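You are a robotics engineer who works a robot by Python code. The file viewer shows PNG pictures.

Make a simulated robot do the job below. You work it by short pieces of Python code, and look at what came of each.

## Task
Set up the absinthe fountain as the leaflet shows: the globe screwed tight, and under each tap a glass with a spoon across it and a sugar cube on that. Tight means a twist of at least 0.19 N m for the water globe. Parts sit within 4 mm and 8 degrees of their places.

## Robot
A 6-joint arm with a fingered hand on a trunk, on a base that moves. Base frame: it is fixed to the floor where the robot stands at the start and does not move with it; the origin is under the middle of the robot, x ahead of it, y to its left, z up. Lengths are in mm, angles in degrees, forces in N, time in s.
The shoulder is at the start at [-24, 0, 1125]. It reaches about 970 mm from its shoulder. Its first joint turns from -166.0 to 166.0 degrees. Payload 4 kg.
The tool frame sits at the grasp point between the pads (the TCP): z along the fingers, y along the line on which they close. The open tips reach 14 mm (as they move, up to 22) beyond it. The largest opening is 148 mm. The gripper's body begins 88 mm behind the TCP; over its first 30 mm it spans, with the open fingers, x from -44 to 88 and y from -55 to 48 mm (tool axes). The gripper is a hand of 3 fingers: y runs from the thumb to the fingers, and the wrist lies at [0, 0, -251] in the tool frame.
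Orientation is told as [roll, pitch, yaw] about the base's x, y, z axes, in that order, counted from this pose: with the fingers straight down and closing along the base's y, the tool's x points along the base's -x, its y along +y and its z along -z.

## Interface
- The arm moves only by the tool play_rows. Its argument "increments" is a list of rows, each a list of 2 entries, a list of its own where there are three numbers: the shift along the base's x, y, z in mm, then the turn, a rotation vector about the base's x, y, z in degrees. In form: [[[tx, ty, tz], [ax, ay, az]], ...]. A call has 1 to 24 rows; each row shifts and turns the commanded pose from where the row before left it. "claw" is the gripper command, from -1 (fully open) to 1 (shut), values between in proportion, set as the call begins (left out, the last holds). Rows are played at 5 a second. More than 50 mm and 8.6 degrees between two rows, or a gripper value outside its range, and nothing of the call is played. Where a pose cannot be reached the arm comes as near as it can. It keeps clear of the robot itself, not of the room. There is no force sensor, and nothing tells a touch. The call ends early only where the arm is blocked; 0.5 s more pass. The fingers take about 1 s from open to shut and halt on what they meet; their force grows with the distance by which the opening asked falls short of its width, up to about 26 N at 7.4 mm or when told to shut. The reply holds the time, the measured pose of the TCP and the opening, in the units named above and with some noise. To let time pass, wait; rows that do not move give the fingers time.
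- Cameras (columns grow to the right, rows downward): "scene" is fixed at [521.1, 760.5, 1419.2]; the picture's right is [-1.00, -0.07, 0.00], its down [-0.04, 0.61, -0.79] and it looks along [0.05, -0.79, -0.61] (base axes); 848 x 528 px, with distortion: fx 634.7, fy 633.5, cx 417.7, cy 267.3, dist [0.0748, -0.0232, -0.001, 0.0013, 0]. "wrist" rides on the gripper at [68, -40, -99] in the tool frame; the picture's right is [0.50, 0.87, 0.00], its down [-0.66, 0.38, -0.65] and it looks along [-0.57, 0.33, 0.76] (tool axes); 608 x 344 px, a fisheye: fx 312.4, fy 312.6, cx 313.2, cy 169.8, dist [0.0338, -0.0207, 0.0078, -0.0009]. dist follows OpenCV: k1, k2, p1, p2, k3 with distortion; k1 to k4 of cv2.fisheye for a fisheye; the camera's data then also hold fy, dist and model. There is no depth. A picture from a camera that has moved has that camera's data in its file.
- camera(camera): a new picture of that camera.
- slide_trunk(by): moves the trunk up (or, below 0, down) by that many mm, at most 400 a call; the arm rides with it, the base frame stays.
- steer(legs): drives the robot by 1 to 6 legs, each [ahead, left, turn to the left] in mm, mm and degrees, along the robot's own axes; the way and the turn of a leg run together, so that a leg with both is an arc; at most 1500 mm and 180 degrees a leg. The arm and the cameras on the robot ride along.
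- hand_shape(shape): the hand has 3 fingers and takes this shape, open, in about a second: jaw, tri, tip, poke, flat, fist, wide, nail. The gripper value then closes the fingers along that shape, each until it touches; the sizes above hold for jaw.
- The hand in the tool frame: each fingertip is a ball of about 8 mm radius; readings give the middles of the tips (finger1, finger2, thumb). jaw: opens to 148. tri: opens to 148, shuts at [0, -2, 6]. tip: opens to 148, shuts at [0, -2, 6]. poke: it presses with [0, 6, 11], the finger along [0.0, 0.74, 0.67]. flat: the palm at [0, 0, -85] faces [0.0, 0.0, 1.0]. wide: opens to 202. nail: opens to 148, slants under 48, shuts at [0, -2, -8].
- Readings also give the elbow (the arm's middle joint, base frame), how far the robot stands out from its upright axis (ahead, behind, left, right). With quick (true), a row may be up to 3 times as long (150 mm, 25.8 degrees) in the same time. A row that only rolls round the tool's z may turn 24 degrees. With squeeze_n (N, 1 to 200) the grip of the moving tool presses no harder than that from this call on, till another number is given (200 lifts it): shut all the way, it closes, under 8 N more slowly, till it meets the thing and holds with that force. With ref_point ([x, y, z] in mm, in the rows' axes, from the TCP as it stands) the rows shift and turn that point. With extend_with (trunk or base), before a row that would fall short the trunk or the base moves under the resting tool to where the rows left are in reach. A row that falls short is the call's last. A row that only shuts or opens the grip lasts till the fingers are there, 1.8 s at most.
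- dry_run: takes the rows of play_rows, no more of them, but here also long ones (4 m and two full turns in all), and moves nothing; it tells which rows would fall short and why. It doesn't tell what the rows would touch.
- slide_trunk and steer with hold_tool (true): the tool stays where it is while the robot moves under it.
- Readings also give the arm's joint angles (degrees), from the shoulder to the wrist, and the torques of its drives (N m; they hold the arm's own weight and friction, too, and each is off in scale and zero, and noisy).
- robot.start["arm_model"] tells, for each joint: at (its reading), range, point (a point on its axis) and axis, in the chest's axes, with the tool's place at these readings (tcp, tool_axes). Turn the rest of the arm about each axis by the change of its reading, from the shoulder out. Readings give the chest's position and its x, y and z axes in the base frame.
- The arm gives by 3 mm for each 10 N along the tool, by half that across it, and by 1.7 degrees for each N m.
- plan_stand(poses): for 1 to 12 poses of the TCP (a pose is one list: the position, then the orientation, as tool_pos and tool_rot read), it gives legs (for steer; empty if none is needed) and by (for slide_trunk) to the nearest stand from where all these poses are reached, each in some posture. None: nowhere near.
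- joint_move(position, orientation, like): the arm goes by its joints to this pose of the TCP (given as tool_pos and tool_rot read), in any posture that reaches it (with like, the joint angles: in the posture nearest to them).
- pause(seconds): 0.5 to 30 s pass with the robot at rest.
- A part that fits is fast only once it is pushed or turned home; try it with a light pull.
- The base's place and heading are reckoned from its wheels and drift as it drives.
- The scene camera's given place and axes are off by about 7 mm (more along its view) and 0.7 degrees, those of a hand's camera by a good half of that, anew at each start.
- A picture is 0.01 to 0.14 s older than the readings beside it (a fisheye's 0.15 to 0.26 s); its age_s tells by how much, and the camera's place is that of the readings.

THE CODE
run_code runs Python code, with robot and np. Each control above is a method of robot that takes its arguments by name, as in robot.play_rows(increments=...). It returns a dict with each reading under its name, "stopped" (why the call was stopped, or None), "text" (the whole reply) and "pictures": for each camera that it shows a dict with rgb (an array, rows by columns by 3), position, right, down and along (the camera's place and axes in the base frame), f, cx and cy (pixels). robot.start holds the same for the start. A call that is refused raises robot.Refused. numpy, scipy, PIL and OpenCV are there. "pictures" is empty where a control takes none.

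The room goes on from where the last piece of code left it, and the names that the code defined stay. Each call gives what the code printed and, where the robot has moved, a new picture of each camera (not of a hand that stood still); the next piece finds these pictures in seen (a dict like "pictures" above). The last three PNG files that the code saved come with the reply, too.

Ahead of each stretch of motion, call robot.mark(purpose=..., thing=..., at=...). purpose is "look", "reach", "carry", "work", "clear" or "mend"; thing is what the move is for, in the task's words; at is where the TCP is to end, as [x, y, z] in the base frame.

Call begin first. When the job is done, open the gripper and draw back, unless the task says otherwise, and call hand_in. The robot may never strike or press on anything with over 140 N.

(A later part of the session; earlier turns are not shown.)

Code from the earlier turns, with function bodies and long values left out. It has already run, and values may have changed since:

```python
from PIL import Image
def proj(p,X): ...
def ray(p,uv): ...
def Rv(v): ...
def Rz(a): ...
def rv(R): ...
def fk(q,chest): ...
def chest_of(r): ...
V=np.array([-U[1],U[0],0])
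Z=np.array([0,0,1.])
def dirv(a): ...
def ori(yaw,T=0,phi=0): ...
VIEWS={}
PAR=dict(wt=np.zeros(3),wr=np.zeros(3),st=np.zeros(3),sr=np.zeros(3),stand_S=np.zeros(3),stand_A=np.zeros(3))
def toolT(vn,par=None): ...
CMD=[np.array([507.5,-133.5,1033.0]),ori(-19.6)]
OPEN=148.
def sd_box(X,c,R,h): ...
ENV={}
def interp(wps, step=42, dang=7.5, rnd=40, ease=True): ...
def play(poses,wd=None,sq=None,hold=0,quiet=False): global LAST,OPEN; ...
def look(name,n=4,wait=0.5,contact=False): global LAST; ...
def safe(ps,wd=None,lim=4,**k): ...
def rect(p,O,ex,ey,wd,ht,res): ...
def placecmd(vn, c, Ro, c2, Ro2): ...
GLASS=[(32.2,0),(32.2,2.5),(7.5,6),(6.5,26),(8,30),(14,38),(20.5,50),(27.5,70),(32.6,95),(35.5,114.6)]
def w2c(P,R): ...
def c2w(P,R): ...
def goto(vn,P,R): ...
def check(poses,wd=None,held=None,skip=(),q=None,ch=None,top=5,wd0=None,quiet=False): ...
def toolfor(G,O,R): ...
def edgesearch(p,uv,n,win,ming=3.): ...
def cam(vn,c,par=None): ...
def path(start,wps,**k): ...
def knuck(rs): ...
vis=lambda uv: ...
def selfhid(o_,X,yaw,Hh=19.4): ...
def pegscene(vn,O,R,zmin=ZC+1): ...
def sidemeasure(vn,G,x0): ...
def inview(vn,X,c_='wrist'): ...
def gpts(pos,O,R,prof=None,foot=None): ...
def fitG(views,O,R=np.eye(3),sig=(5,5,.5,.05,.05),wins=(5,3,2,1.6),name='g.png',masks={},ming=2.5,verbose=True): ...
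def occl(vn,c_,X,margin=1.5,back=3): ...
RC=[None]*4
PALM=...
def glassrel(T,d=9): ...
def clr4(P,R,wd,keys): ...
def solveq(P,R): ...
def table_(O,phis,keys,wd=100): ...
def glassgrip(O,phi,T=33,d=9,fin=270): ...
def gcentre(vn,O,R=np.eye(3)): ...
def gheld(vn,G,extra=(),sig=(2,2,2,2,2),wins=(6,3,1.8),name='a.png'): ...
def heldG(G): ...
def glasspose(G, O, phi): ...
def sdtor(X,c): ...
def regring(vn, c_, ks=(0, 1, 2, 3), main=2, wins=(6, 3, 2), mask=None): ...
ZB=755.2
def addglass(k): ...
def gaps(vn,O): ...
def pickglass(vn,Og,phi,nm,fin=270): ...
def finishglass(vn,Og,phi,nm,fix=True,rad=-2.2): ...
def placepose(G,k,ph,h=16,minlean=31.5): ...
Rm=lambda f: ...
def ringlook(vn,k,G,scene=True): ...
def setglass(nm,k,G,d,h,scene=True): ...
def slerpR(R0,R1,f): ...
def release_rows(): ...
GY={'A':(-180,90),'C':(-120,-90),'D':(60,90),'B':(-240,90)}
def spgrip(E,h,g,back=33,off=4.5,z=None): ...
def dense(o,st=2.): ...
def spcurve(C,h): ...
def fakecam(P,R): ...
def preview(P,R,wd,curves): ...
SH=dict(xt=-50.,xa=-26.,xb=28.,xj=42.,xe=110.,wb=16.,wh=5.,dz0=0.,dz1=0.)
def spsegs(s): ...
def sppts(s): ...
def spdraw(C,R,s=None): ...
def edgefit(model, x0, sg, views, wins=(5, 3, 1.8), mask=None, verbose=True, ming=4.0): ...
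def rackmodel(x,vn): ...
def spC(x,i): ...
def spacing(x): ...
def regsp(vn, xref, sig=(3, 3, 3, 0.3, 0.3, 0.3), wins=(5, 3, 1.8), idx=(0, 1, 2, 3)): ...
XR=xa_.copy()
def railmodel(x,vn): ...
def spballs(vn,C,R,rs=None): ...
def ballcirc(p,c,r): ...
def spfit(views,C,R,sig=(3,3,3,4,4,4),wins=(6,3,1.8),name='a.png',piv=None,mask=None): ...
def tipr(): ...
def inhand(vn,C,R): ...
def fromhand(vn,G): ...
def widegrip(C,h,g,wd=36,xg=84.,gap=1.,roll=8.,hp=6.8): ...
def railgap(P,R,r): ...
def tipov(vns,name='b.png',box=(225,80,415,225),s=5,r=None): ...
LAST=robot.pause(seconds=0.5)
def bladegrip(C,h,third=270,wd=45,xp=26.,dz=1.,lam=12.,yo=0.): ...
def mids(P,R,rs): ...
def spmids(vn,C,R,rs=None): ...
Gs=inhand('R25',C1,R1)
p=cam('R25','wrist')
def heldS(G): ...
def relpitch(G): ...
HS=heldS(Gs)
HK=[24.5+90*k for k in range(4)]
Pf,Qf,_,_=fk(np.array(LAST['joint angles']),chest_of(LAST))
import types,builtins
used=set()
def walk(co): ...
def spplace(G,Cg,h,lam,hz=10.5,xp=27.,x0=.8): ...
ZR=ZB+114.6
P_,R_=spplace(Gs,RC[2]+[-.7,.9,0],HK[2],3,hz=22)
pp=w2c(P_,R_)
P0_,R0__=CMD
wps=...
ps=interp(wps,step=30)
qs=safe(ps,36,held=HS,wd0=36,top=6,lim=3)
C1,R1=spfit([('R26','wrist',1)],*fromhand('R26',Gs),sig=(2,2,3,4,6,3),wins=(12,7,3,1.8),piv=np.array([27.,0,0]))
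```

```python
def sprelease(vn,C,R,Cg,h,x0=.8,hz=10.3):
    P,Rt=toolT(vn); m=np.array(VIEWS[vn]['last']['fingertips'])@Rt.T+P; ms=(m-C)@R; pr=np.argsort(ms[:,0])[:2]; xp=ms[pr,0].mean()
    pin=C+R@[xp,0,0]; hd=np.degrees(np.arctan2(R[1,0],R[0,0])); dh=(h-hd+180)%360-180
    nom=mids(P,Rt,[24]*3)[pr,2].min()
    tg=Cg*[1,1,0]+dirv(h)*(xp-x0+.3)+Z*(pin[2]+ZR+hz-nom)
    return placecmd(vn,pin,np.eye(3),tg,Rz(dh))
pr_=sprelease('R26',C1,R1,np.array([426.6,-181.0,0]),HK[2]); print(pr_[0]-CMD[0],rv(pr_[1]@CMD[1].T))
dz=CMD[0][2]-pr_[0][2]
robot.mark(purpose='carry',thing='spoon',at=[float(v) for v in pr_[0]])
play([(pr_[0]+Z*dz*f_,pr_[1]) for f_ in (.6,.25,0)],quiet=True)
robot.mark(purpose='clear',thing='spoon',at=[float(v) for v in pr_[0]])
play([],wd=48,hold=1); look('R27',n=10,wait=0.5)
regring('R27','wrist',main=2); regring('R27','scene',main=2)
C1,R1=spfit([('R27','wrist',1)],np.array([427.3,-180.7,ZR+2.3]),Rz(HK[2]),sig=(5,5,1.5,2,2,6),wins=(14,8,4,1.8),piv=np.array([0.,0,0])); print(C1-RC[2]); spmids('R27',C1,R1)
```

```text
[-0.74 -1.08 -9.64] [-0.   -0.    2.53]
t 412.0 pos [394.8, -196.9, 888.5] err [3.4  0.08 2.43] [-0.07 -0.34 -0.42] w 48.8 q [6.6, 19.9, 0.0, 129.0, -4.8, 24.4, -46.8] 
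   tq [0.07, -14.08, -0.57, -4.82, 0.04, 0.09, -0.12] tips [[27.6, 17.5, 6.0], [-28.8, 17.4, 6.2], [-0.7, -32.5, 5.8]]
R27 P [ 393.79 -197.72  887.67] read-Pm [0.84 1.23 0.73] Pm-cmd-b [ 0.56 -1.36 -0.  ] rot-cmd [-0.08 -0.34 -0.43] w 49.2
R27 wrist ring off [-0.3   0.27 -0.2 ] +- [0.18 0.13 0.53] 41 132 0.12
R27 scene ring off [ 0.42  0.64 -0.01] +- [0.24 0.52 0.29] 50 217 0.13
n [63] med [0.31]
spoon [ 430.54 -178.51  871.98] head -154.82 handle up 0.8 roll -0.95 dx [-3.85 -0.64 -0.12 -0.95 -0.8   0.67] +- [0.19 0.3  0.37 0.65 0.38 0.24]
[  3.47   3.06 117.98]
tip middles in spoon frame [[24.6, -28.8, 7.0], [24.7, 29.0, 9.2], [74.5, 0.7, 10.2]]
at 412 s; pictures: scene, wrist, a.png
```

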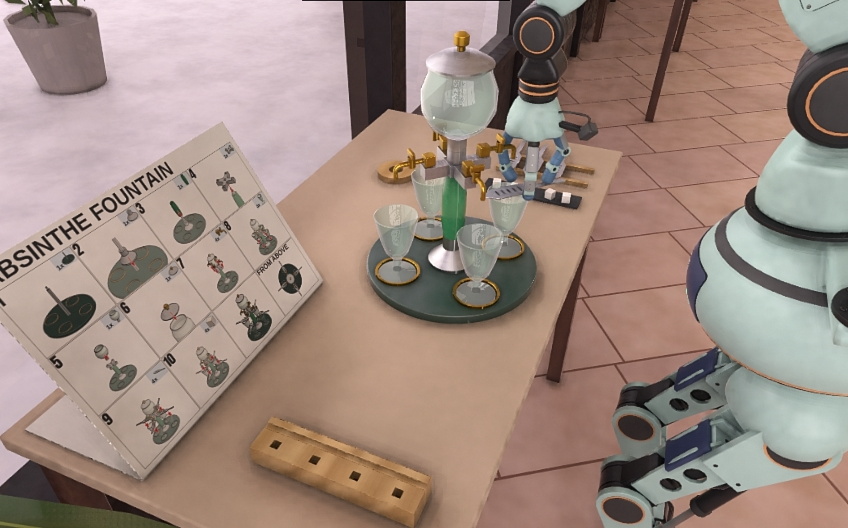

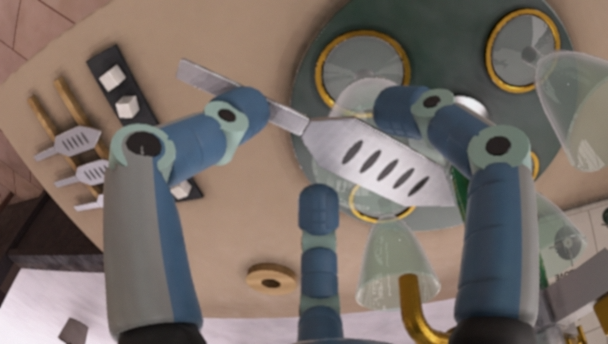

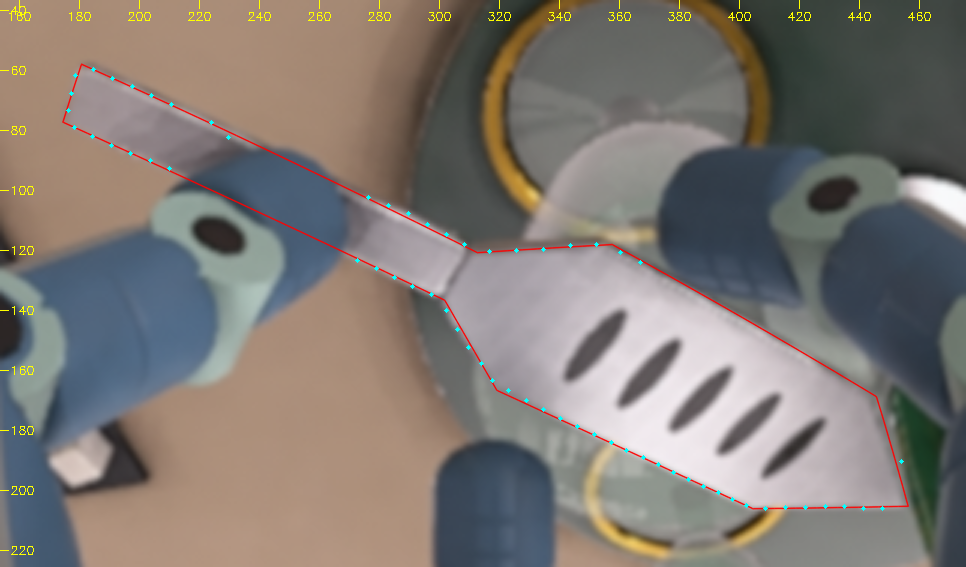

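```python
print(ENV['leaflet'][1:])
Lc,LR,Lh=ENV['leaflet'][1:]
k=np.argmin(Lh); nL=LR[:,k]
ps_=cam('R27','scene'); v=ray(ps_,np.array([290.,279.]))[0]
if nL@v>0: nL=-nL
L0=Lc+nL*0
XA=ps_['position']+v*((L0-ps_['position'])@nL)/(v@nL); print(XA,nL)
out=[]
for vn,v_ in VIEWS.items():
    if 'wrist' not in v_: continue
    try: p=cam(vn,'wrist')
    except Exception: continue
    d=XA-p['position']; L=np.linalg.norm(d)
    if d@p['along']/L<.3: continue
    uv=proj(p,XA[None])[0]
    if 15<uv[0]<595 and 15<uv[1]<330 and not occl(vn,'wrist',XA[None])[0]: out.append((round(L/np.sqrt(abs(d@nL)/L)),vn,uv.round(0),round(abs(d@nL)/L,2)))
for o_ in sorted(out,key=lambda o:o[0])[:12]: print(o_)
e1=np.cross(Z,nL); e1/=np.linalg.norm(e1); e2=np.cross(e1,nL); e2*=-np.sign(e2[2])
ims=[rect(cam(o_[1],'wrist'),XA-e1*55-e2*55,e1,e2,110,110,.2) for o_ in sorted(out,key=lambda o:o[0])[:6]]
Image.fromarray(np.vstack([np.hstack(ims[:3]),np.hstack(ims[3:])])).save('a.png')
```

```text
(array([877.38,  91.07, 870.89]), array([[ 0.36,  0.46,  0.81],
       [ 0.93, -0.17, -0.31],
       [ 0.  ,  0.87, -0.49]]), array([211.14, 153.98,   3.  ]))
[775.65 -33.18 780.82] [-0.81  0.31  0.49]
Traceback (most recent call last):
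  File "code226", line 2, in occl
    def occl(vn,c_,X,margin=1.5,back=3): return _occl2(vn,c_,X,margin,back) if 'last' in VIEWS[vn] else np.zeros(len(X),bool)
                                                ~~~~~~^^^^^^^^^^^^^^^^^^^^^
  File "code150", line 5, in occl
    o_=_occl(vn,c_,X,margin,back)
  File "code123", line 8, in occl
    C,r_=handspheres(vn); o=cam(vn,c_)['position']; d=X-o; L=np.linalg.norm(d,axis=1); d/=L[:,None]
         ~~~~~~~~~~~^^^^
  File "code123", line 3, in handspheres
    L=VIEWS[vn]['last']; T_=np.array(L['fingertips']); ws=np.clip((np.hypot(*T_[:,:2].T)-8)*2,0,148); H=handpts3(ws); P,R=toolT(vn); out=[H[36:]]
                                     ~^^^^^^^^^^^^^^
KeyError: 'fingertips'
at 412 s; pictures: none, as the robot has not moved
```

```python
out=[]
for vn,v_ in VIEWS.items():
    if 'wrist' not in v_: continue
    try:
        p=cam(vn,'wrist'); d=XA-p['position']; L=np.linalg.norm(d)
        if d@p['along']/L<.3: continue
        uv=proj(p,XA[None])[0]
        try: oc=occl(vn,'wrist',XA[None])[0]
        except Exception: oc=False
        if 15<uv[0]<595 and 15<uv[1]<330 and not oc: out.append((round(L/np.sqrt(abs(d@nL)/L)),vn,uv.round(0),round(abs(d@nL)/L,2)))
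    except Exception: continue
out.sort(key=lambda o:o[0])
for o_ in out[:12]: print(o_)
e1=np.cross(Z,nL); e1/=np.linalg.norm(e1); e2=np.cross(e1,nL); e2*=-np.sign(e2[2])
ims=[rect(cam(o_[1],'wrist'),XA-e1*55-e2*55,e1,e2,110,110,.2) for o_ in out[:6]]
Image.fromarray(np.vstack([np.hstack(ims[:3]),np.hstack(ims[3:])])).save('a.png')
```

```text
(469, 'B7', array([394., 234.]), np.float64(0.84))
(478, 'A10', array([382., 244.]), np.float64(0.73))
(483, 'A11', array([364., 262.]), np.float64(0.7))
(511, 'C7', array([206., 219.]), np.float64(0.73))
(519, 'C6', array([207., 212.]), np.float64(0.73))
(523, 'C5', array([207., 209.]), np.float64(0.73))
(526, 'D9', array([517.,  22.]), np.float64(0.85))
(528, 'Q1', array([306., 207.]), np.float64(0.89))
(537, 'K3', array([ 74., 208.]), np.float64(0.84))
(537, 'K5', array([ 71., 211.]), np.float64(0.83))
(537, 'K6', array([ 65., 216.]), np.float64(0.83))
(538, 'K4', array([ 73., 210.]), np.float64(0.84))
at 412 s; pictures: a.png
```

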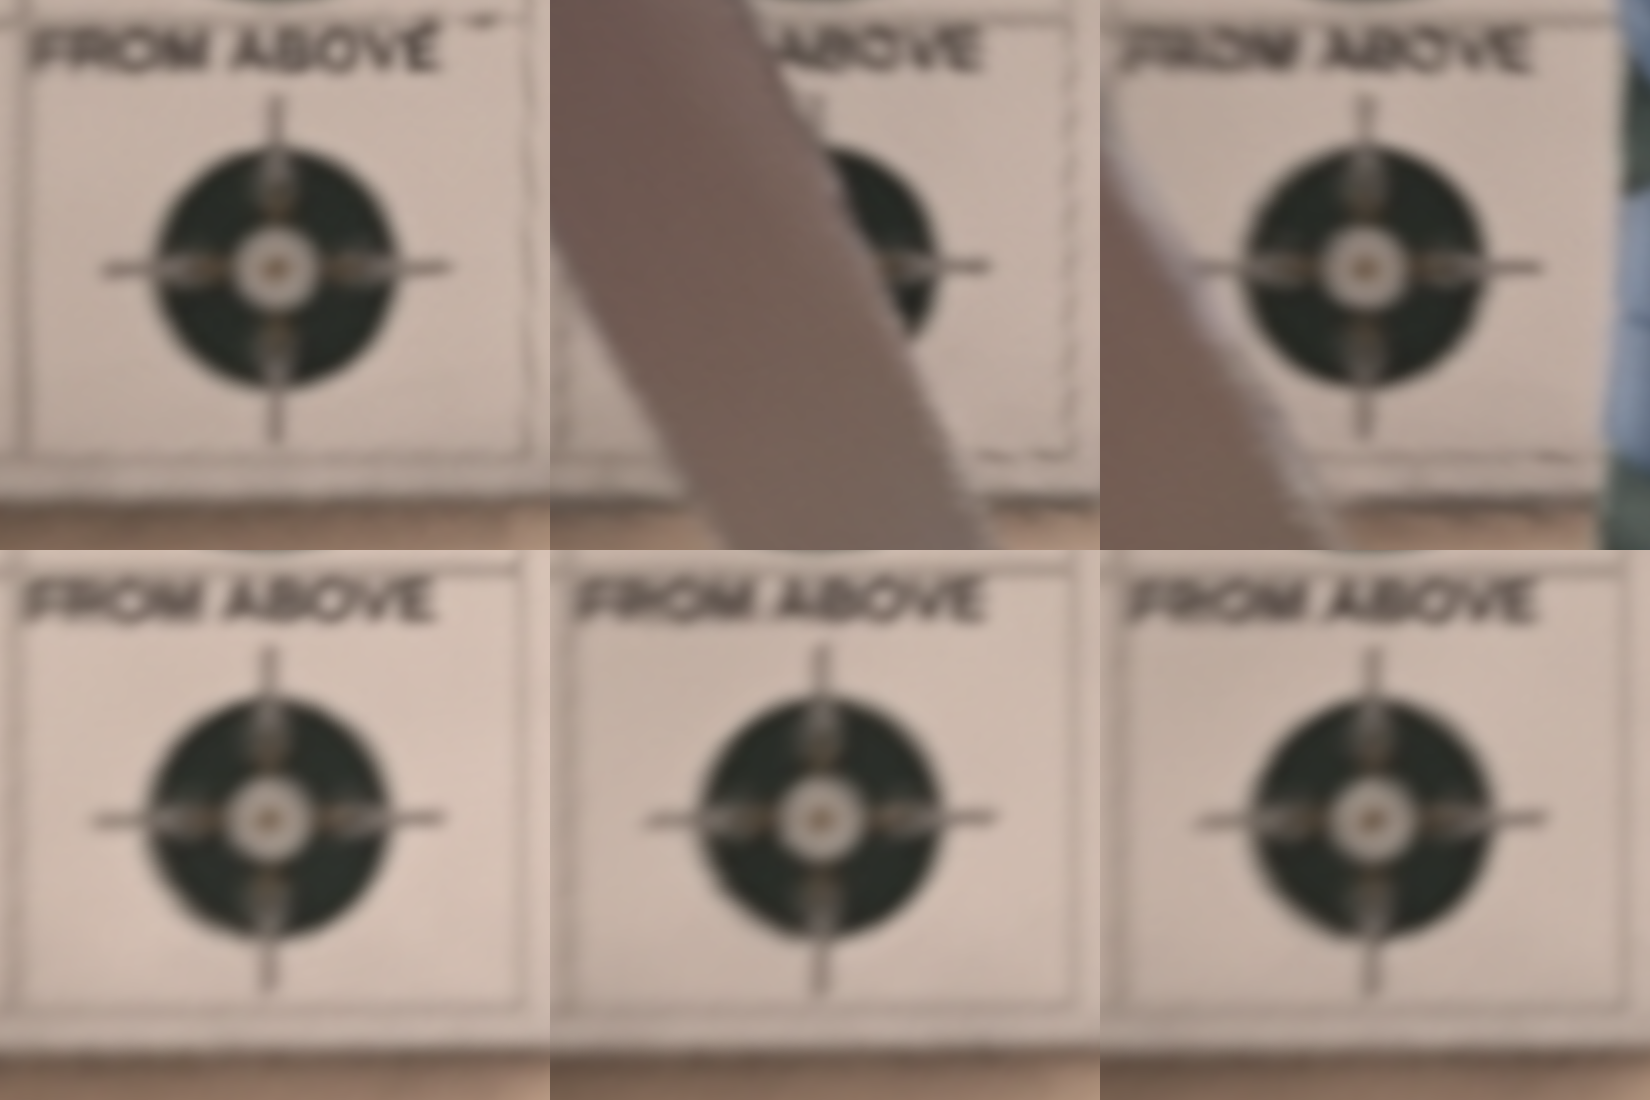

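```python
GY['B']=(-240,-90)
print(dirv(30)[:2]@np.eye(2), (ori(HK[2]-240)@dirv(30)).round(2), dirv(HK[2]-90).round(2))
h1=np.degrees(np.arctan2(R1[1,0],R1[0,0])); C1[2]=ZR+2.1; R1=Rz(h1)
Pg,Rg=spgrip(C1+dirv(h1)*SH['xe'],h1,'B',back=26,off=3.7,z=C1[2]+6-.3)
print(((mids(Pg,Rg,[23]*3)-C1)@R1).round(1).tolist())
pg=goto('R27',Pg,Rg); P0_,R0__=CMD
ps=[(P0_+Z*6,R0__)]+path((P0_+Z*6,R0__),[(pg[0]+Z*15,pg[1])],ease=False,dang=8)+[(pg[0]+Z*z,pg[1]) for z in (9,3,0)]
qs=safe(ps,30,wd0=48,top=4,lim=2)
for P_,R_ in ps: print(((mids(*c2w(P_,R_),[25]*3)-C1)@R1)[:,2].round(0),end=' ')
robot.mark(purpose='mend',thing='spoon',at=[float(v) for v in pg[0]])
play(ps[:1],quiet=True); play(ps[1:],wd=30); look('R28',n=10,wait=0)
regring('R28','wrist',main=2); regring('R28','scene',main=2)
C2,R2=spfit([('R28','wrist',1)],C1,R1,sig=(3,3,1,1,1,3),wins=(10,6,3,1.8),piv=np.array([0.,0,0])); print(C2-RC[2]); spmids('R28',C2,R2,[23]*3)
```

```text
[0.87 0.5 ] [-0.41  0.91  0.  ] [-0.41  0.91  0.  ]
[[84.3, -19.3, -0.3], [64.4, 15.2, -0.3], [104.2, 15.2, -0.3]]
n 8 ikerr 0.1 qend [ 14.  20.   0. 134.   5.  20. -94.] maxdq [ 2.  1.  0.  1.  3.  1. 12.] min|J6| 20.0
  clear [('g2', (6.4, 0, 11)), ('t2', (9.9, 0, 42)), ('lid', (30.9, 0, 76)), ('globe', (33.8, 0, 62))]
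[15. 16. 17.] [15. 15. 17.] [15. 15. 16.] [15. 15. 16.] [15. 15. 15.] [9. 9. 9.] [3. 3. 3.] [-0. -0.  0.] t 414.8 pos [356.3, -219.7, 877.6] err [ 2.01 -1.4   1.39] [ 0.32 -0.35 -0.24] w 30.1 q [14.6, 19.6, 0.0, 133.7, 6.3, 19.5, -95.5] 
   tq [0.07, -14.5, -0.15, -4.45, -0.07, 0.13, -0.09] tips [[18.6, 11.1, 6.0], [-20.1, 10.6, 6.2], [0.2, -22.8, 5.9]]
R28 P [ 355.72 -218.77  877.9 ] read-Pm [ 0.83 -0.65 -0.33] Pm-cmd-b [-0.82 -0.95  0.13] rot-cmd [ 0.34 -0.37 -0.27] w 30.1
R28 wrist ring off [-0.68  0.28 -0.06] +- [0.86 0.58 1.35] 10 23 0.2
R28 scene ring off [ 0.42  0.68 -0.01] +- [0.24 0.51 0.29] 54 222 0.12
n [94] med [0.26]
spoon [ 430.16 -178.88  870.92] head -155.33 handle up 0.52 roll 0.2 dx [ 0.5   0.17 -0.98  0.2  -0.52 -0.51] +- [0.38 0.12 0.32 0.52 0.25 0.09]
[  3.09   2.69 116.92]
tip middles in spoon frame [[85.1, -19.6, 0.3], [64.8, 14.7, 0.3], [104.6, 15.2, -0.2]]
at 415 s; pictures: scene, wrist, a.png
```

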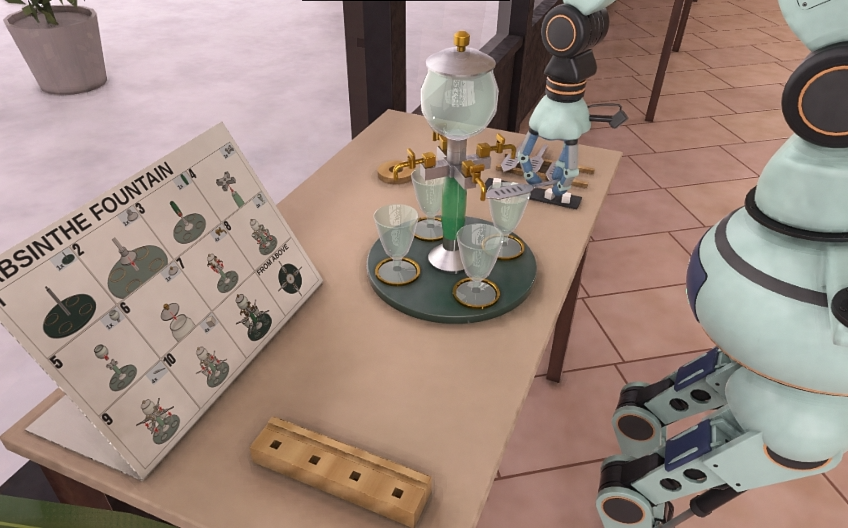

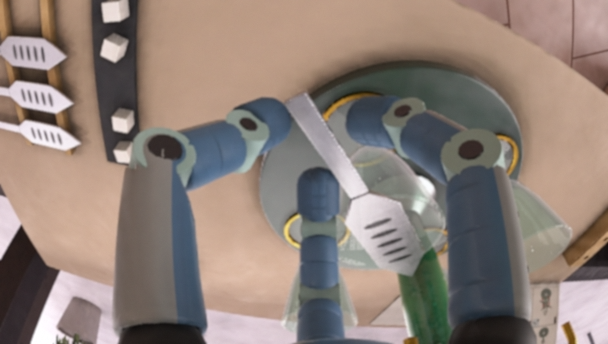

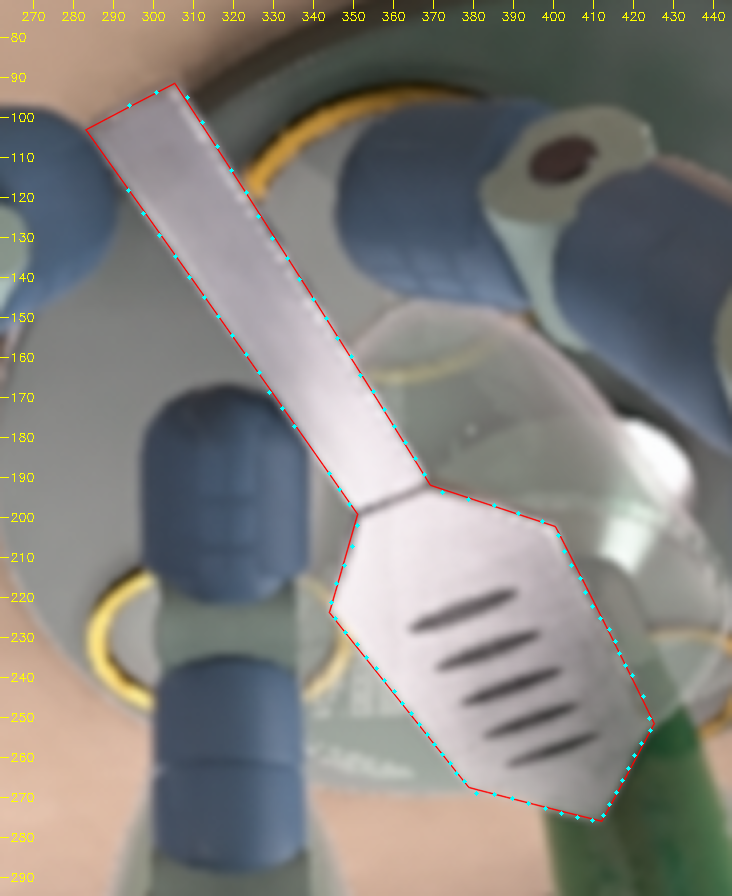

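```python
Og=RC[2]*[1,1,0]+Z*(ZB+.5)
for vs in ([('R26','wrist',1)],[('R27','wrist',1)],[('R28','wrist',1)],[('R28','scene',1)]):
    O_,R_=fitG(vs,Og,sig=(2,2,.3,.05,.05),wins=(3,1.8),name='a.png' if vs[0][0]=='R27' else 'b.png' if vs[0][:2]==('R28','wrist') else None); print(O_-RC[2])
Cs,Rs_=spfit([('R28','scene',1)],C2*[1,1,0]+Z*(ZR+2.1),Rz(-155.3),sig=(3,3,.2,.2,.2,2),wins=(4,3,2.6),piv=np.zeros(3),name='c.png'); print(Cs-RC[2])
```

```text
glass [ 427.86 -181.56  755.74] tilt [-0.01  0.  ] dx [ 0.8   0.02  0.04 -0.01  0.  ] +- [0.21 0.18 0.29 0.05 0.05] n [65] med [0.53]
[0.79 0.02 1.74]
glass [ 428.06 -182.06  755.75] tilt [-0.01 -0.  ] dx [ 0.99 -0.47  0.05 -0.01 -0.  ] +- [0.29 0.26 0.28 0.05 0.05] n [57] med [0.62]
[ 0.99 -0.48  1.75]
glass [ 427.31 -181.56  755.69] tilt [-0.  0.] dx [ 0.24  0.02 -0.01 -0.    0.  ] +- [0.46 0.41 0.29 0.05 0.05] n [38] med [1.16]
[0.24 0.02 1.69]
glass [ 426.42 -180.21  755.65] tilt [-0.    0.01] dx [-0.64  1.37 -0.05 -0.    0.01] +- [0.22 0.66 0.29 0.05 0.05] n [190] med [0.29]
[-0.65  1.37  1.65]
n [69] med [0.37]
spoon [ 428.38 -179.14  871.92] head -155.31 handle up 0.02 roll 0.16 dx [ 1.73 -0.51  0.02  0.16 -0.02 -0.01] +- [0.61 0.41 0.2  0.19 0.19 0.48]
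[  1.31   2.43 117.92]
at 415 s; pictures: a.png, b.png, c.png
```

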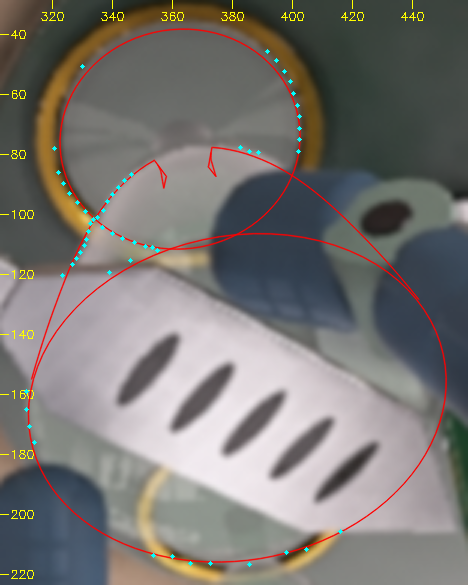

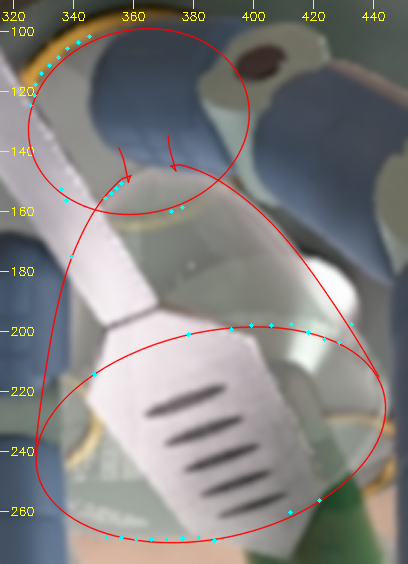

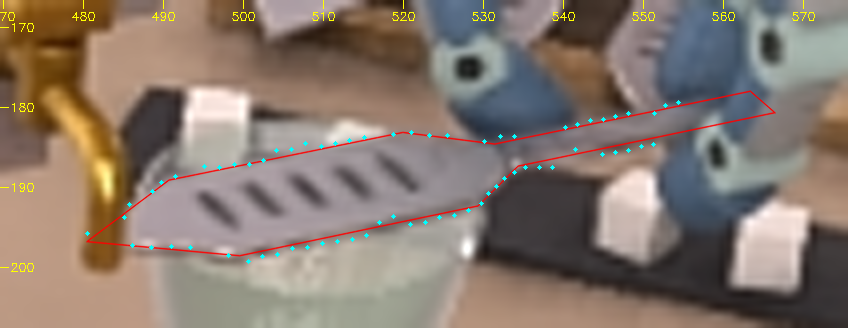

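```python
GC={2:RC[2]+np.array([.4,.1,0])}
play([],wd=14,sq=3,hold=1); look('R29',n=10,wait=0.5,contact=True)
PAR['e_R29']=PAR['e_R28'].copy(); VIEWS['R29']['P']=VIEWS['R28']['P']; VIEWS['R29']['R']=VIEWS['R28']['R']
for k_ in ('position','right','down','along'): VIEWS['R29']['wrist'][k_]=VIEWS['R28']['wrist'][k_]
C3,R3=spfit([('R29','wrist',1)],C2,R2,sig=(3,3,1,2,2,3),wins=(10,6,3,1.8),piv=np.array([0.,0,0])); print(tipr()); spmids('R29',C3,R3)
def sperr(C,k): return ((C-GC[k])@np.c_[dirv(HK[k]),dirv(HK[k]+90)]).round(1)
print(sperr(C2,2),sperr(C3,2))
```

```text
t 415.8 pos [356.3, -219.7, 877.9] err [ 2.01 -1.4   1.69] [ 0.32 -0.35 -0.24] w 18.5 q [14.6, 19.5, 0.0, 133.8, 6.3, 19.6, -95.4] 
   tq [0.31, -13.56, -0.84, -4.34, 0.04, 0.14, -0.11] tips [[13.2, 7.1, 5.9], [-13.5, 6.7, 4.8], [0.0, -16.1, 4.8]]
R29 P [ 355.48 -218.92  878.25] read-Pm [ 0.82 -0.68 -0.35] Pm-cmd-b [-0.81 -0.82  0.44] rot-cmd [ 0.33 -0.37 -0.28] w 17.1
n [70] med [0.23]
spoon [ 431.09 -178.49  871.56] head -155.42 handle up 0.03 roll 1.0 dx [-1.    0.03  0.65  0.8   0.49 -0.1 ] +- [0.39 0.12 0.34 0.62 0.26 0.09]
[14.99 13.96 16.1 ]
tip middles in spoon frame [[86.5, -11.4, 0.6], [74.4, 11.5, 1.0], [99.7, 11.8, 1.1]]
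[-3.5 -1.2] [-4.5 -1.2]
at 416 s; pictures: scene, wrist, a.png
```

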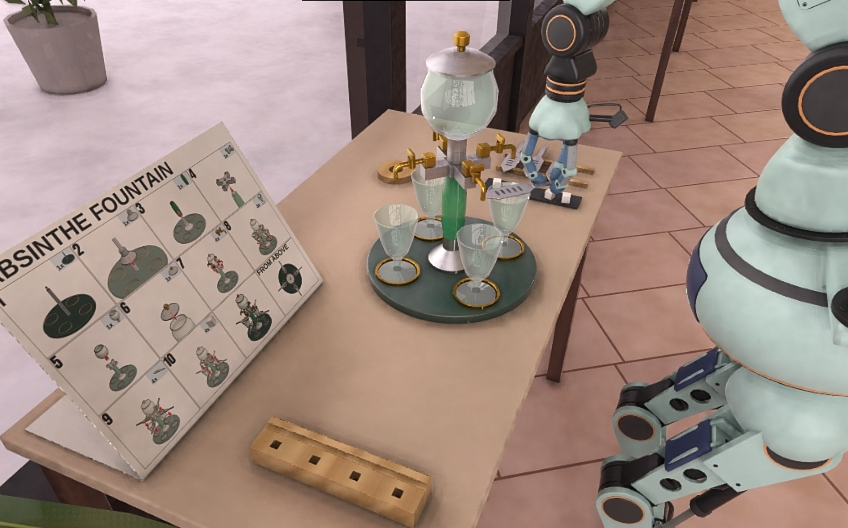

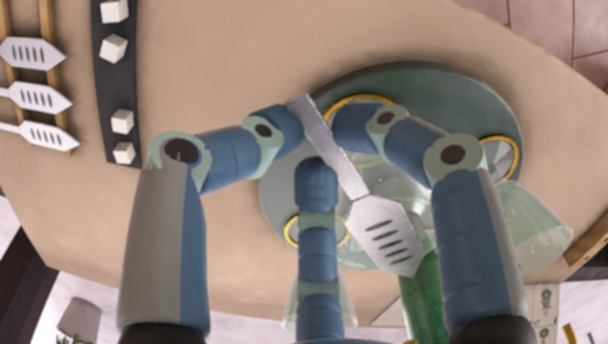

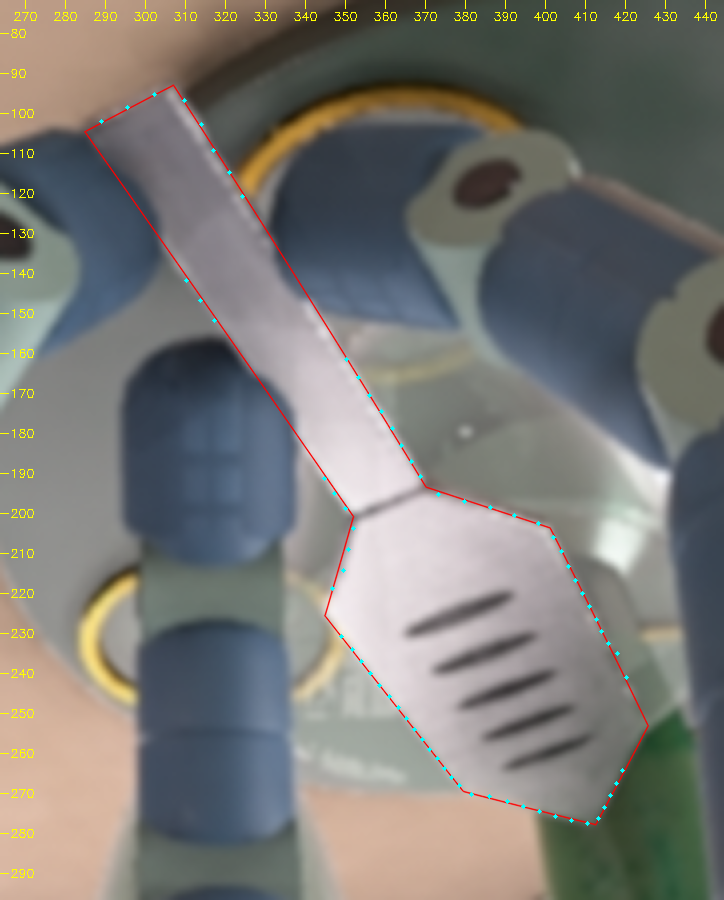

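```python
P0_,R0__=CMD; d=dirv(HK[2])*3.7+dirv(HK[2]+90)*.9+Z*.3
robot.mark(purpose='mend',thing='spoon',at=[float(v) for v in P0_+d])
play([(P0_+d*.5,R0__),(P0_+d,R0__)],quiet=True)
robot.mark(purpose='clear',thing='spoon',at=[float(v) for v in P0_+d])
play([],wd=32,hold=1); look('R30',n=10,wait=0.5)
regring('R30','wrist',main=2); regring('R30','scene',main=2)
C1,R1=spfit([('R30','wrist',1)],C2+d,R2,sig=(3,3,1,1,1,3),wins=(10,6,3,1.8),piv=np.array([0.,0,0])); print(sperr(C1,2)); spmids('R30',C1,R1,[24]*3)
Cs,Rs_=spfit([('R30','scene',1)],C1*[1,1,0]+Z*(ZR+2.1),Rz(-155.3),sig=(3,3,.2,.2,.2,2),wins=(4,3,2.6),piv=np.zeros(3),name='c.png'); print(sperr(Cs,2))
```

```text
t 418.1 pos [352.3, -219.9, 877.1] err [1.   0.75 0.59] [ 0.32 -0.35 -0.24] w 32.9 q [15.1, 19.5, 0.0, 133.7, 6.5, 19.6, -96.1] 
   tq [0.07, -13.63, -0.53, -4.6, -0.02, 0.06, -0.07] tips [[21.0, 12.2, 6.1], [-20.1, 11.1, 5.7], [-0.1, -24.3, 5.0]]
R30 P [ 352.93 -220.87  877.95] read-Pm [-0.48  1.05 -0.79] Pm-cmd-b [-0.52 -0.59 -0.22] rot-cmd [ 0.3  -0.41 -0.25] w 32.8
R30 wrist ring off [-0.36 -0.38 -0.1 ] +- [0.89 0.57 1.31] 9 20 0.07
R30 scene ring off [ 0.42  0.67 -0.01] +- [0.24 0.52 0.29] 53 221 0.12
n [96] med [0.23]
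spoon [ 428.09 -182.05  871.78] head -156.12 handle up 0.15 roll 0.08 dx [-0.5   1.13  0.57 -0.13  0.37 -0.8 ] +- [0.35 0.11 0.31 0.52 0.23 0.09]
[-0.3  0.8]
tip middles in spoon frame [[85.6, -19.9, -0.1], [63.9, 15.5, -0.1], [105.5, 16.6, -0.3]]
n [72] med [0.26]
spoon [ 426.55 -181.95  871.91] head -155.48 handle up 0.0 roll 0.11 dx [ 1.36 -0.74  0.01  0.11 -0.   -0.18] +- [0.58 0.41 0.2  0.19 0.19 0.45]
[1. 0.]
at 419 s; pictures: scene, wrist, a.png, c.png
```

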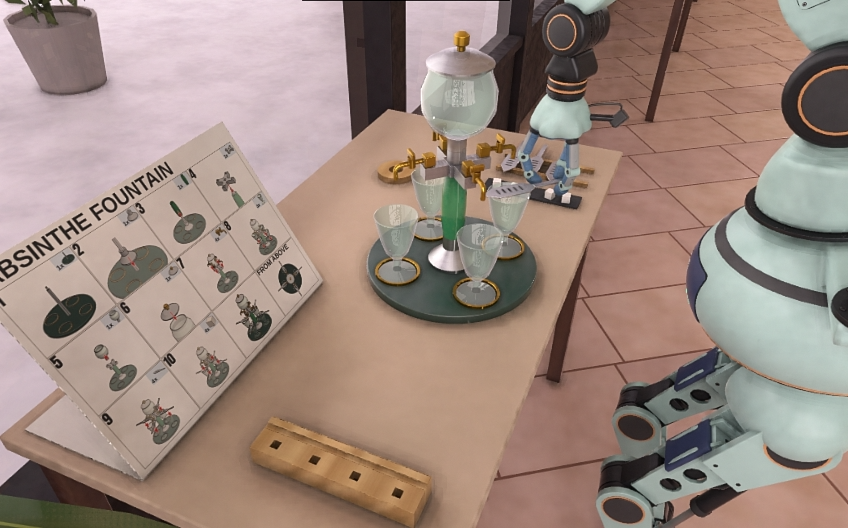

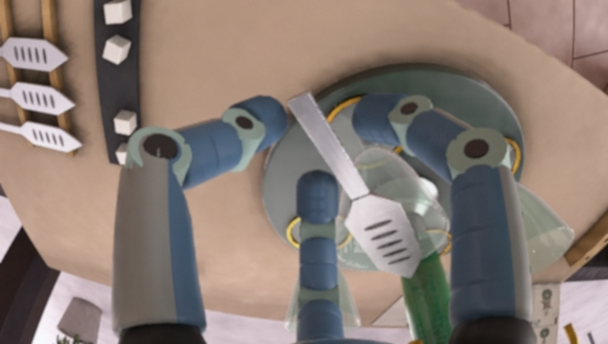

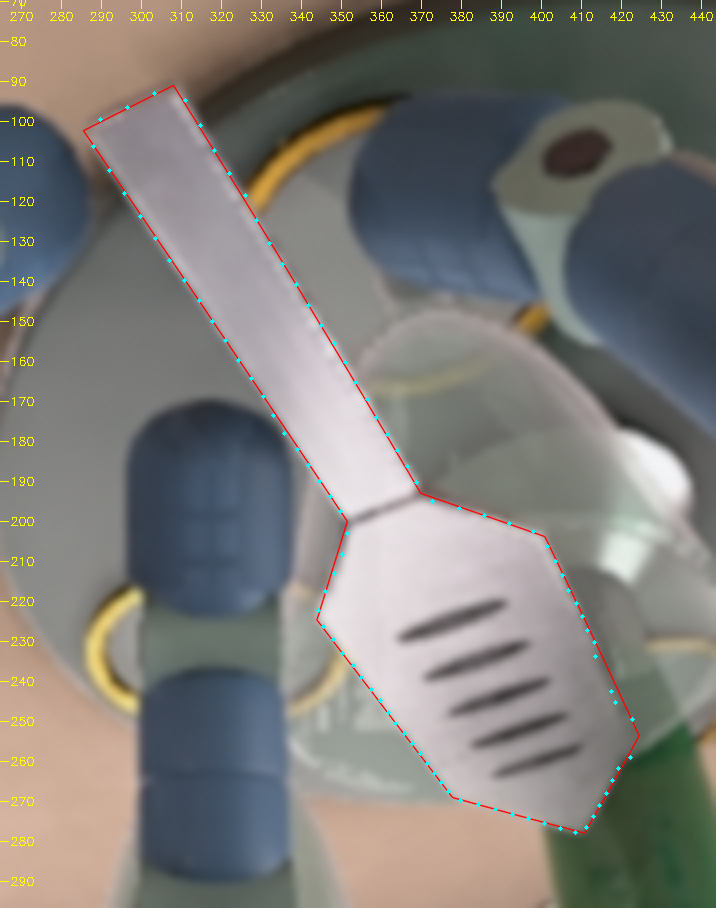

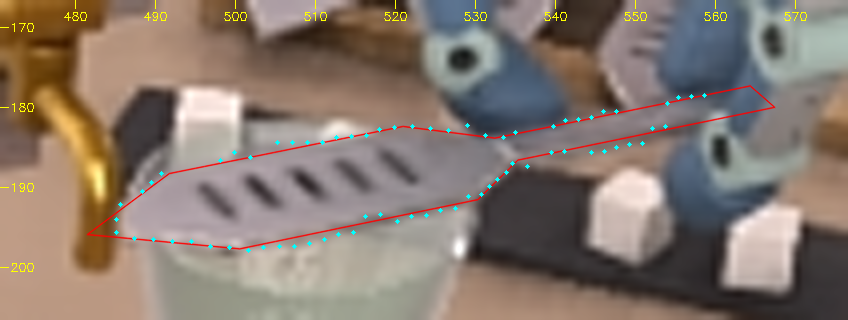

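```python
print(CMD[0],OPEN,LAST['clock'],LAST['tool_pos'],LAST['joint angles'])
SPL={2:(C1*[1,1,0]+Z*(ZR+2.1),Rz(-155.8))}
def addspoon(k):
    C_,R_=SPL[k]; ENV['sb%d'%k]=(sd_box,C_-Z*1+R_@[-1,0,0],R_,np.array([49.,16.4,1.2])); ENV['sh%d'%k]=(sd_box,C_-Z*1+R_@[79,0,0],R_,np.array([31.5,5,1.5]))
addspoon(2)
C,h=spC(XR,2)
Pg,Rg=bladegrip(C,h,wd=43,xp=26,dz=.4,lam=11,yo=-2.5)
pa=w2c(Pg+Z*20,Rg); P0_,R0__=CMD
wps=[(P0_+Z*24+dirv(235)*14,slerpR(R0__,pa[1],.05)),(np.array([305,-390,880]),slerpR(R0__,pa[1],.6)),(pa[0]+Z*28,pa[1]),pa]
ps=[(P0_+Z*5,R0__),(P0_+Z*14,R0__)]+path((P0_+Z*14,R0__),wps)
qs,e,res=check(ps,43,wd0=32,top=6); print(qs[::3].round(0))
```

```text
[ 351.3  -220.65  876.51] 32 418.6 [352.3, -220.0, 877.1] [15.1, 19.5, 0.0, 133.7, 6.5, 19.6, -96.1]
n 12 ikerr 0.2 qend [  42.   48.    0.   99.   -9.   20. -122.] maxdq [5. 5. 0. 5. 2. 1. 5.] min|J6| 20.0
  clear [('sb2', (-0.7, 0, 23)), ('sh2', (3.9, 0, 23)), ('spoons', (9.0, 11, 11)), ('g2', (13.7, 0, 22)), ('table', (22.1, 11, 11)), ('t2', (32.0, 1, 15))]
[[  15.   20.    0.  134.    6.   20.  -96.]
 [  17.   16.    0.  133.    3.   23.  -96.]
 [  30.   24.    0.  124.   -2.   24. -110.]
 [  39.   36.    0.  110.   -7.   22. -119.]
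 [  42.   48.    0.   99.   -9.   20. -122.]]
at 419 s; pictures: none, as the robot has not moved
```

```python
robot.mark(purpose='clear',thing='spoon',at=[float(v) for v in ps[1][0]])
play(ps[:2],quiet=True)
robot.mark(purpose='reach',thing='spoon',at=[float(v) for v in pa[0]])
play(ps[2:],wd=43); look('S1',n=10)
regsp('S1',XR,idx=(0,1,2))
C1,R1=spfit([('S1','wrist',1)],C,Rz(h),sig=(2,2,.3,.2,.2,1),wins=(8,4,1.8)); spmids('S1',C1,R1,[29.5]*3)
```

```text
t 421.8 pos [285.0, -520.8, 781.7] err [0.87 0.55 2.6 ] [ 0.5  -0.08 -0.18] w 44.5 q [41.9, 47.9, 0.0, 99.2, -8.4, 20.6, -123.1] 
   tq [1.39, -21.14, -0.35, -5.19, -0.07, -0.02, -0.13] tips [[25.6, 14.2, 6.7], [-26.0, 14.0, 6.5], [0.7, -30.4, 5.0]]
S1 P [ 285.61 -520.94  781.6 ] read-Pm [-0.39  0.36 -0.09] Pm-cmd-b [-0.74  0.3   1.29] rot-cmd [ 0.34 -0.16 -0.22] w 44.5
n [176] med [0.16]
S1 view off [-0.65  0.19  0.62  0.04  0.14  0.03] +- [0.11 0.16 0.25 0.11 0.11 0.09]
n [71] med [0.2]
spoon [ 301.87 -484.09  751.35] head -110.07 handle up 0.11 roll 0.01 dx [-0.02 -0.08 -0.08  0.01 -0.11 -0.12] +- [0.12 0.13 0.22 0.19 0.15 0.1 ]
tip middles in spoon frame [[26.0, -29.3, 22.3], [26.1, 21.8, 22.1], [69.6, -3.8, 30.3]]
at 422 s; pictures: scene, wrist, a.png
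```

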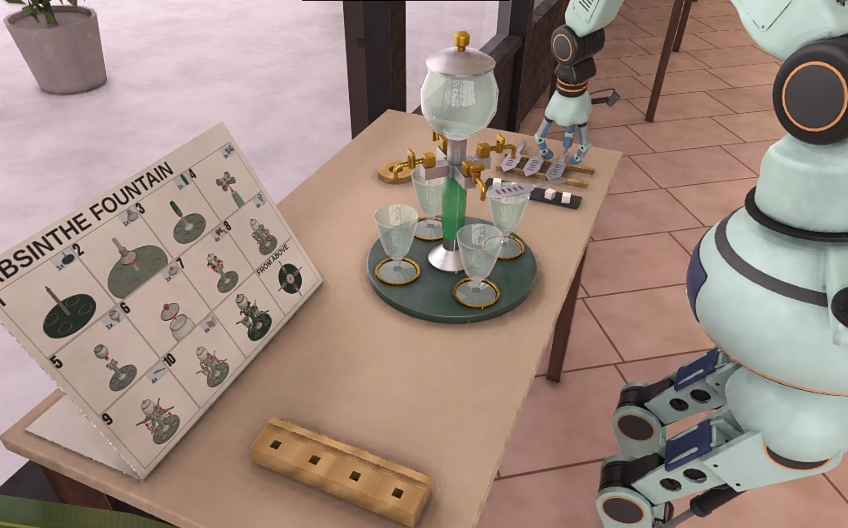

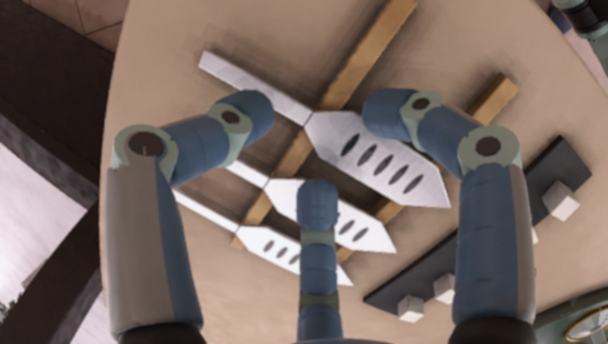

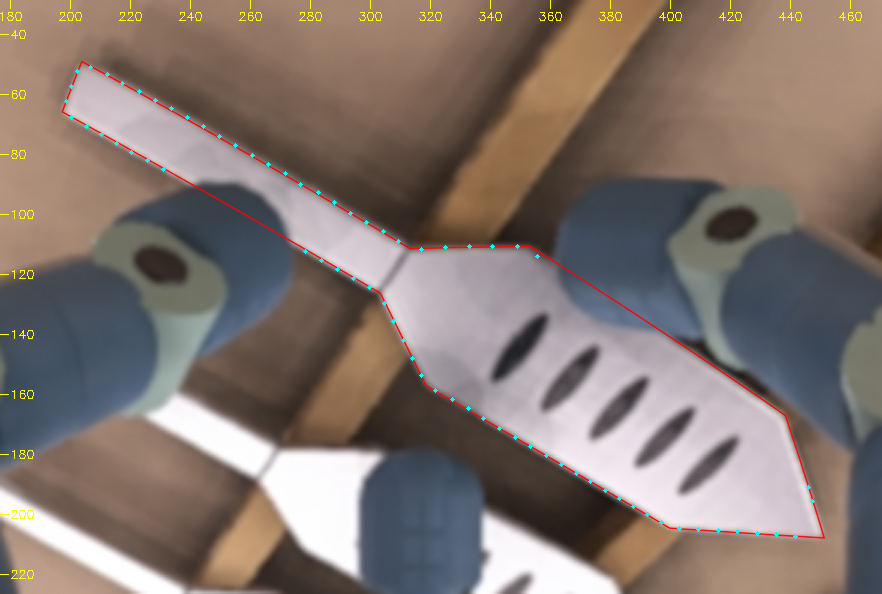

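```python
def sweep(vn,C,h,nm,idx):
    ps=[goto(vn,*bladegrip(C,h,wd=43,xp=25.5,dz=dz,lam=11,yo=yo)) for yo,dz in ((-2.3,14),(-2.3,8.5),(-2.5,5.7),(-6,5.3),(-11,5.3),(-15,5.3))]
    robot.mark(purpose='reach',thing='spoon',at=[float(v) for v in ps[-1][0]])
    play(ps); look(nm,n=10,wait=0)
    regsp(nm,XR,idx=idx)
    C1,R1=spfit([(nm,'wrist',1)],C-dirv(h+90)*10,Rz(h),sig=(3,6,.5,1,1,4),wins=(14,8,4,1.8),piv=np.array([20.,0,0])); spmids(nm,C1,R1,[29.5]*3)
    print('moved',((C1-C)@Rz(h)).round(1)); return C1,R1
C1,R1=sweep('S1',C,h,'S2',(0,1))
```

```text
t 423.9 pos [276.0, -515.5, 764.1] err [2.27 1.5  1.61] [ 0.21 -0.17 -0.46] w 44.5 q [42.4, 49.4, 0.0, 100.6, -10.6, 17.0, -121.3] 
   tq [1.9, -20.16, -0.5, -4.94, 0.02, 0.02, -0.11] tips [[25.6, 14.2, 6.7], [-26.0, 14.0, 6.5], [0.7, -30.4, 5.0]]
S2 P [ 275.23 -516.59  763.87] read-Pm [0.99 1.   0.33] Pm-cmd-b [-0.72  0.3  -0.32] rot-cmd [ 0.19 -0.11 -0.39] w 44.5
n [99] med [0.09]
S2 view off [ 0.01 -0.66  1.1   0.01  0.   -0.02] +- [0.4  0.35 0.54 0.15 0.16 0.19]
n [30] med [0.92]
spoon [ 293.24 -482.14  752.36] head -110.53 handle up -1.19 roll 1.33 dx [ 1.08  1.11  0.34  1.34  1.19 -0.6 ] +- [0.34 0.3  0.48 0.76 0.88 0.49]
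tip middles in spoon frame [[25.1, -30.5, 5.0], [24.8, 20.6, 4.0], [68.2, -4.5, 13.9]]
moved [ 1.1 -8.7  0.8]
at 424 s; pictures: scene, wrist, a.png
```

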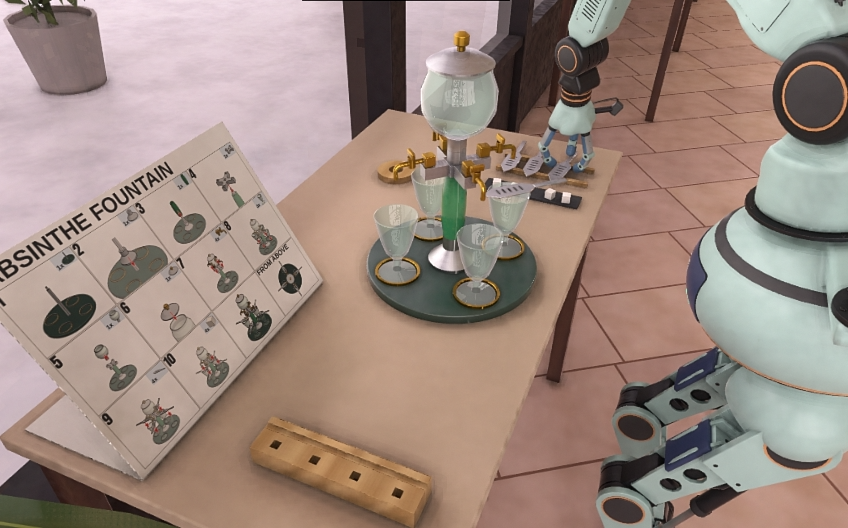

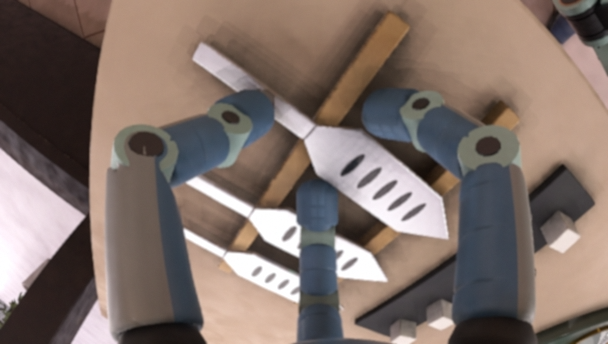

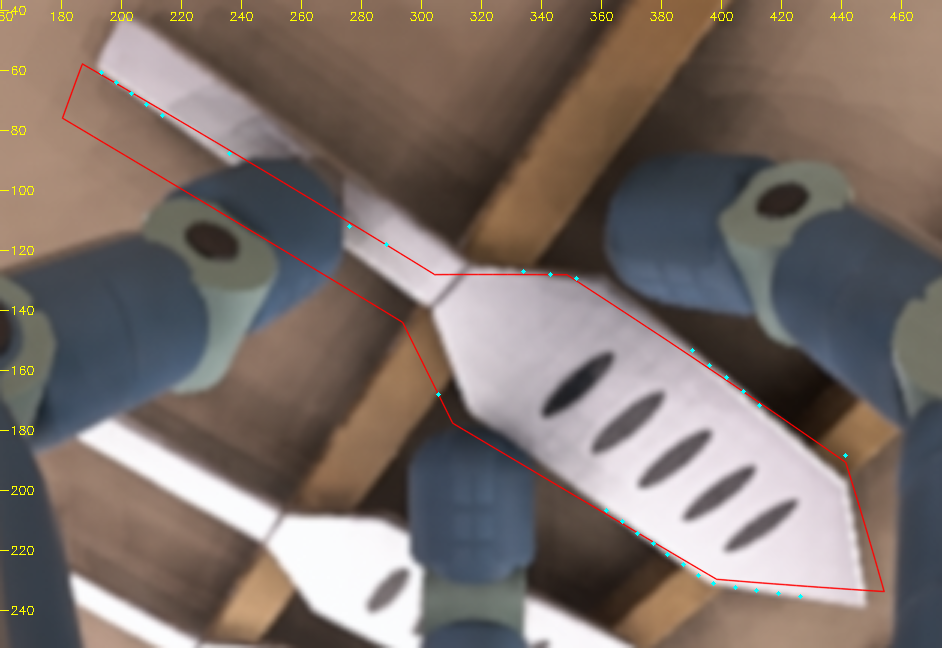

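```python
def spscore(vn,C,R):
    p=cam(vn,'wrist'); P,T=sppts(SH); X=C+P@R.T; uv=proj(p,X); tg=proj(p,X+T@R.T*.5)-uv; tg/=np.linalg.norm(tg,axis=1)[:,None]; n=np.c_[-tg[:,1],tg[:,0]]
    u2,ok=edgesearch(p,uv,n,2.5,4.); vis=~occl(vn,'wrist',X); dd=np.linalg.norm(u2-uv,axis=1); return (ok&vis&(dd<.8)).sum(),vis.sum()
import io,contextlib
def spmulti(vn,C,R,starts,sig,piv,name='a.png'):
    best=None
    for s_ in starts:
        s_=np.array(s_,float); R_=R@Rv(s_[3:]); C_=C+R@(piv+s_[:3])-R_@piv
        with contextlib.redirect_stdout(io.StringIO()): C_,R_=spfit([(vn,'wrist',1)],C_,R_,sig=sig,wins=(7,4,2),piv=piv,name=None)
        sc=spscore(vn,C_,R_)
        if best is None or sc[0]>best[0][0]: best=(sc,C_,R_)
    print('score',best[0]); return spfit([(vn,'wrist',1)],best[1],best[2],sig=sig,wins=(3,1.8),piv=piv,name=name)
C1,R1=spmulti('S2',C-dirv(h+90)*11,Rz(h),[(0,dy,0,0,0,a) for dy in (-2,1.5) for a in (-8,-4,0,4)],(3,4,.5,1,1,4),np.array([20.,0,0])); spmids('S2',C1,R1,[29.5]*3)
print('moved',((C1-C)@Rz(h)).round(1))
```

```text
score (np.int64(76), np.int64(82))
n [79] med [0.15]
spoon [ 294.95 -479.82  751.28] head -117.03 handle up 0.46 roll 0.07 dx [ 0.    0.01 -0.02  0.05 -0.01 -0.  ] +- [0.15 0.1  0.19 0.39 0.28 0.16]
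tip middles in spoon frame [[31.4, -28.0, 4.7], [25.3, 22.7, 4.8], [71.5, 2.5, 12.9]]
moved [-1.7 -7.9 -0.3]
at 424 s; pictures: a.png
```

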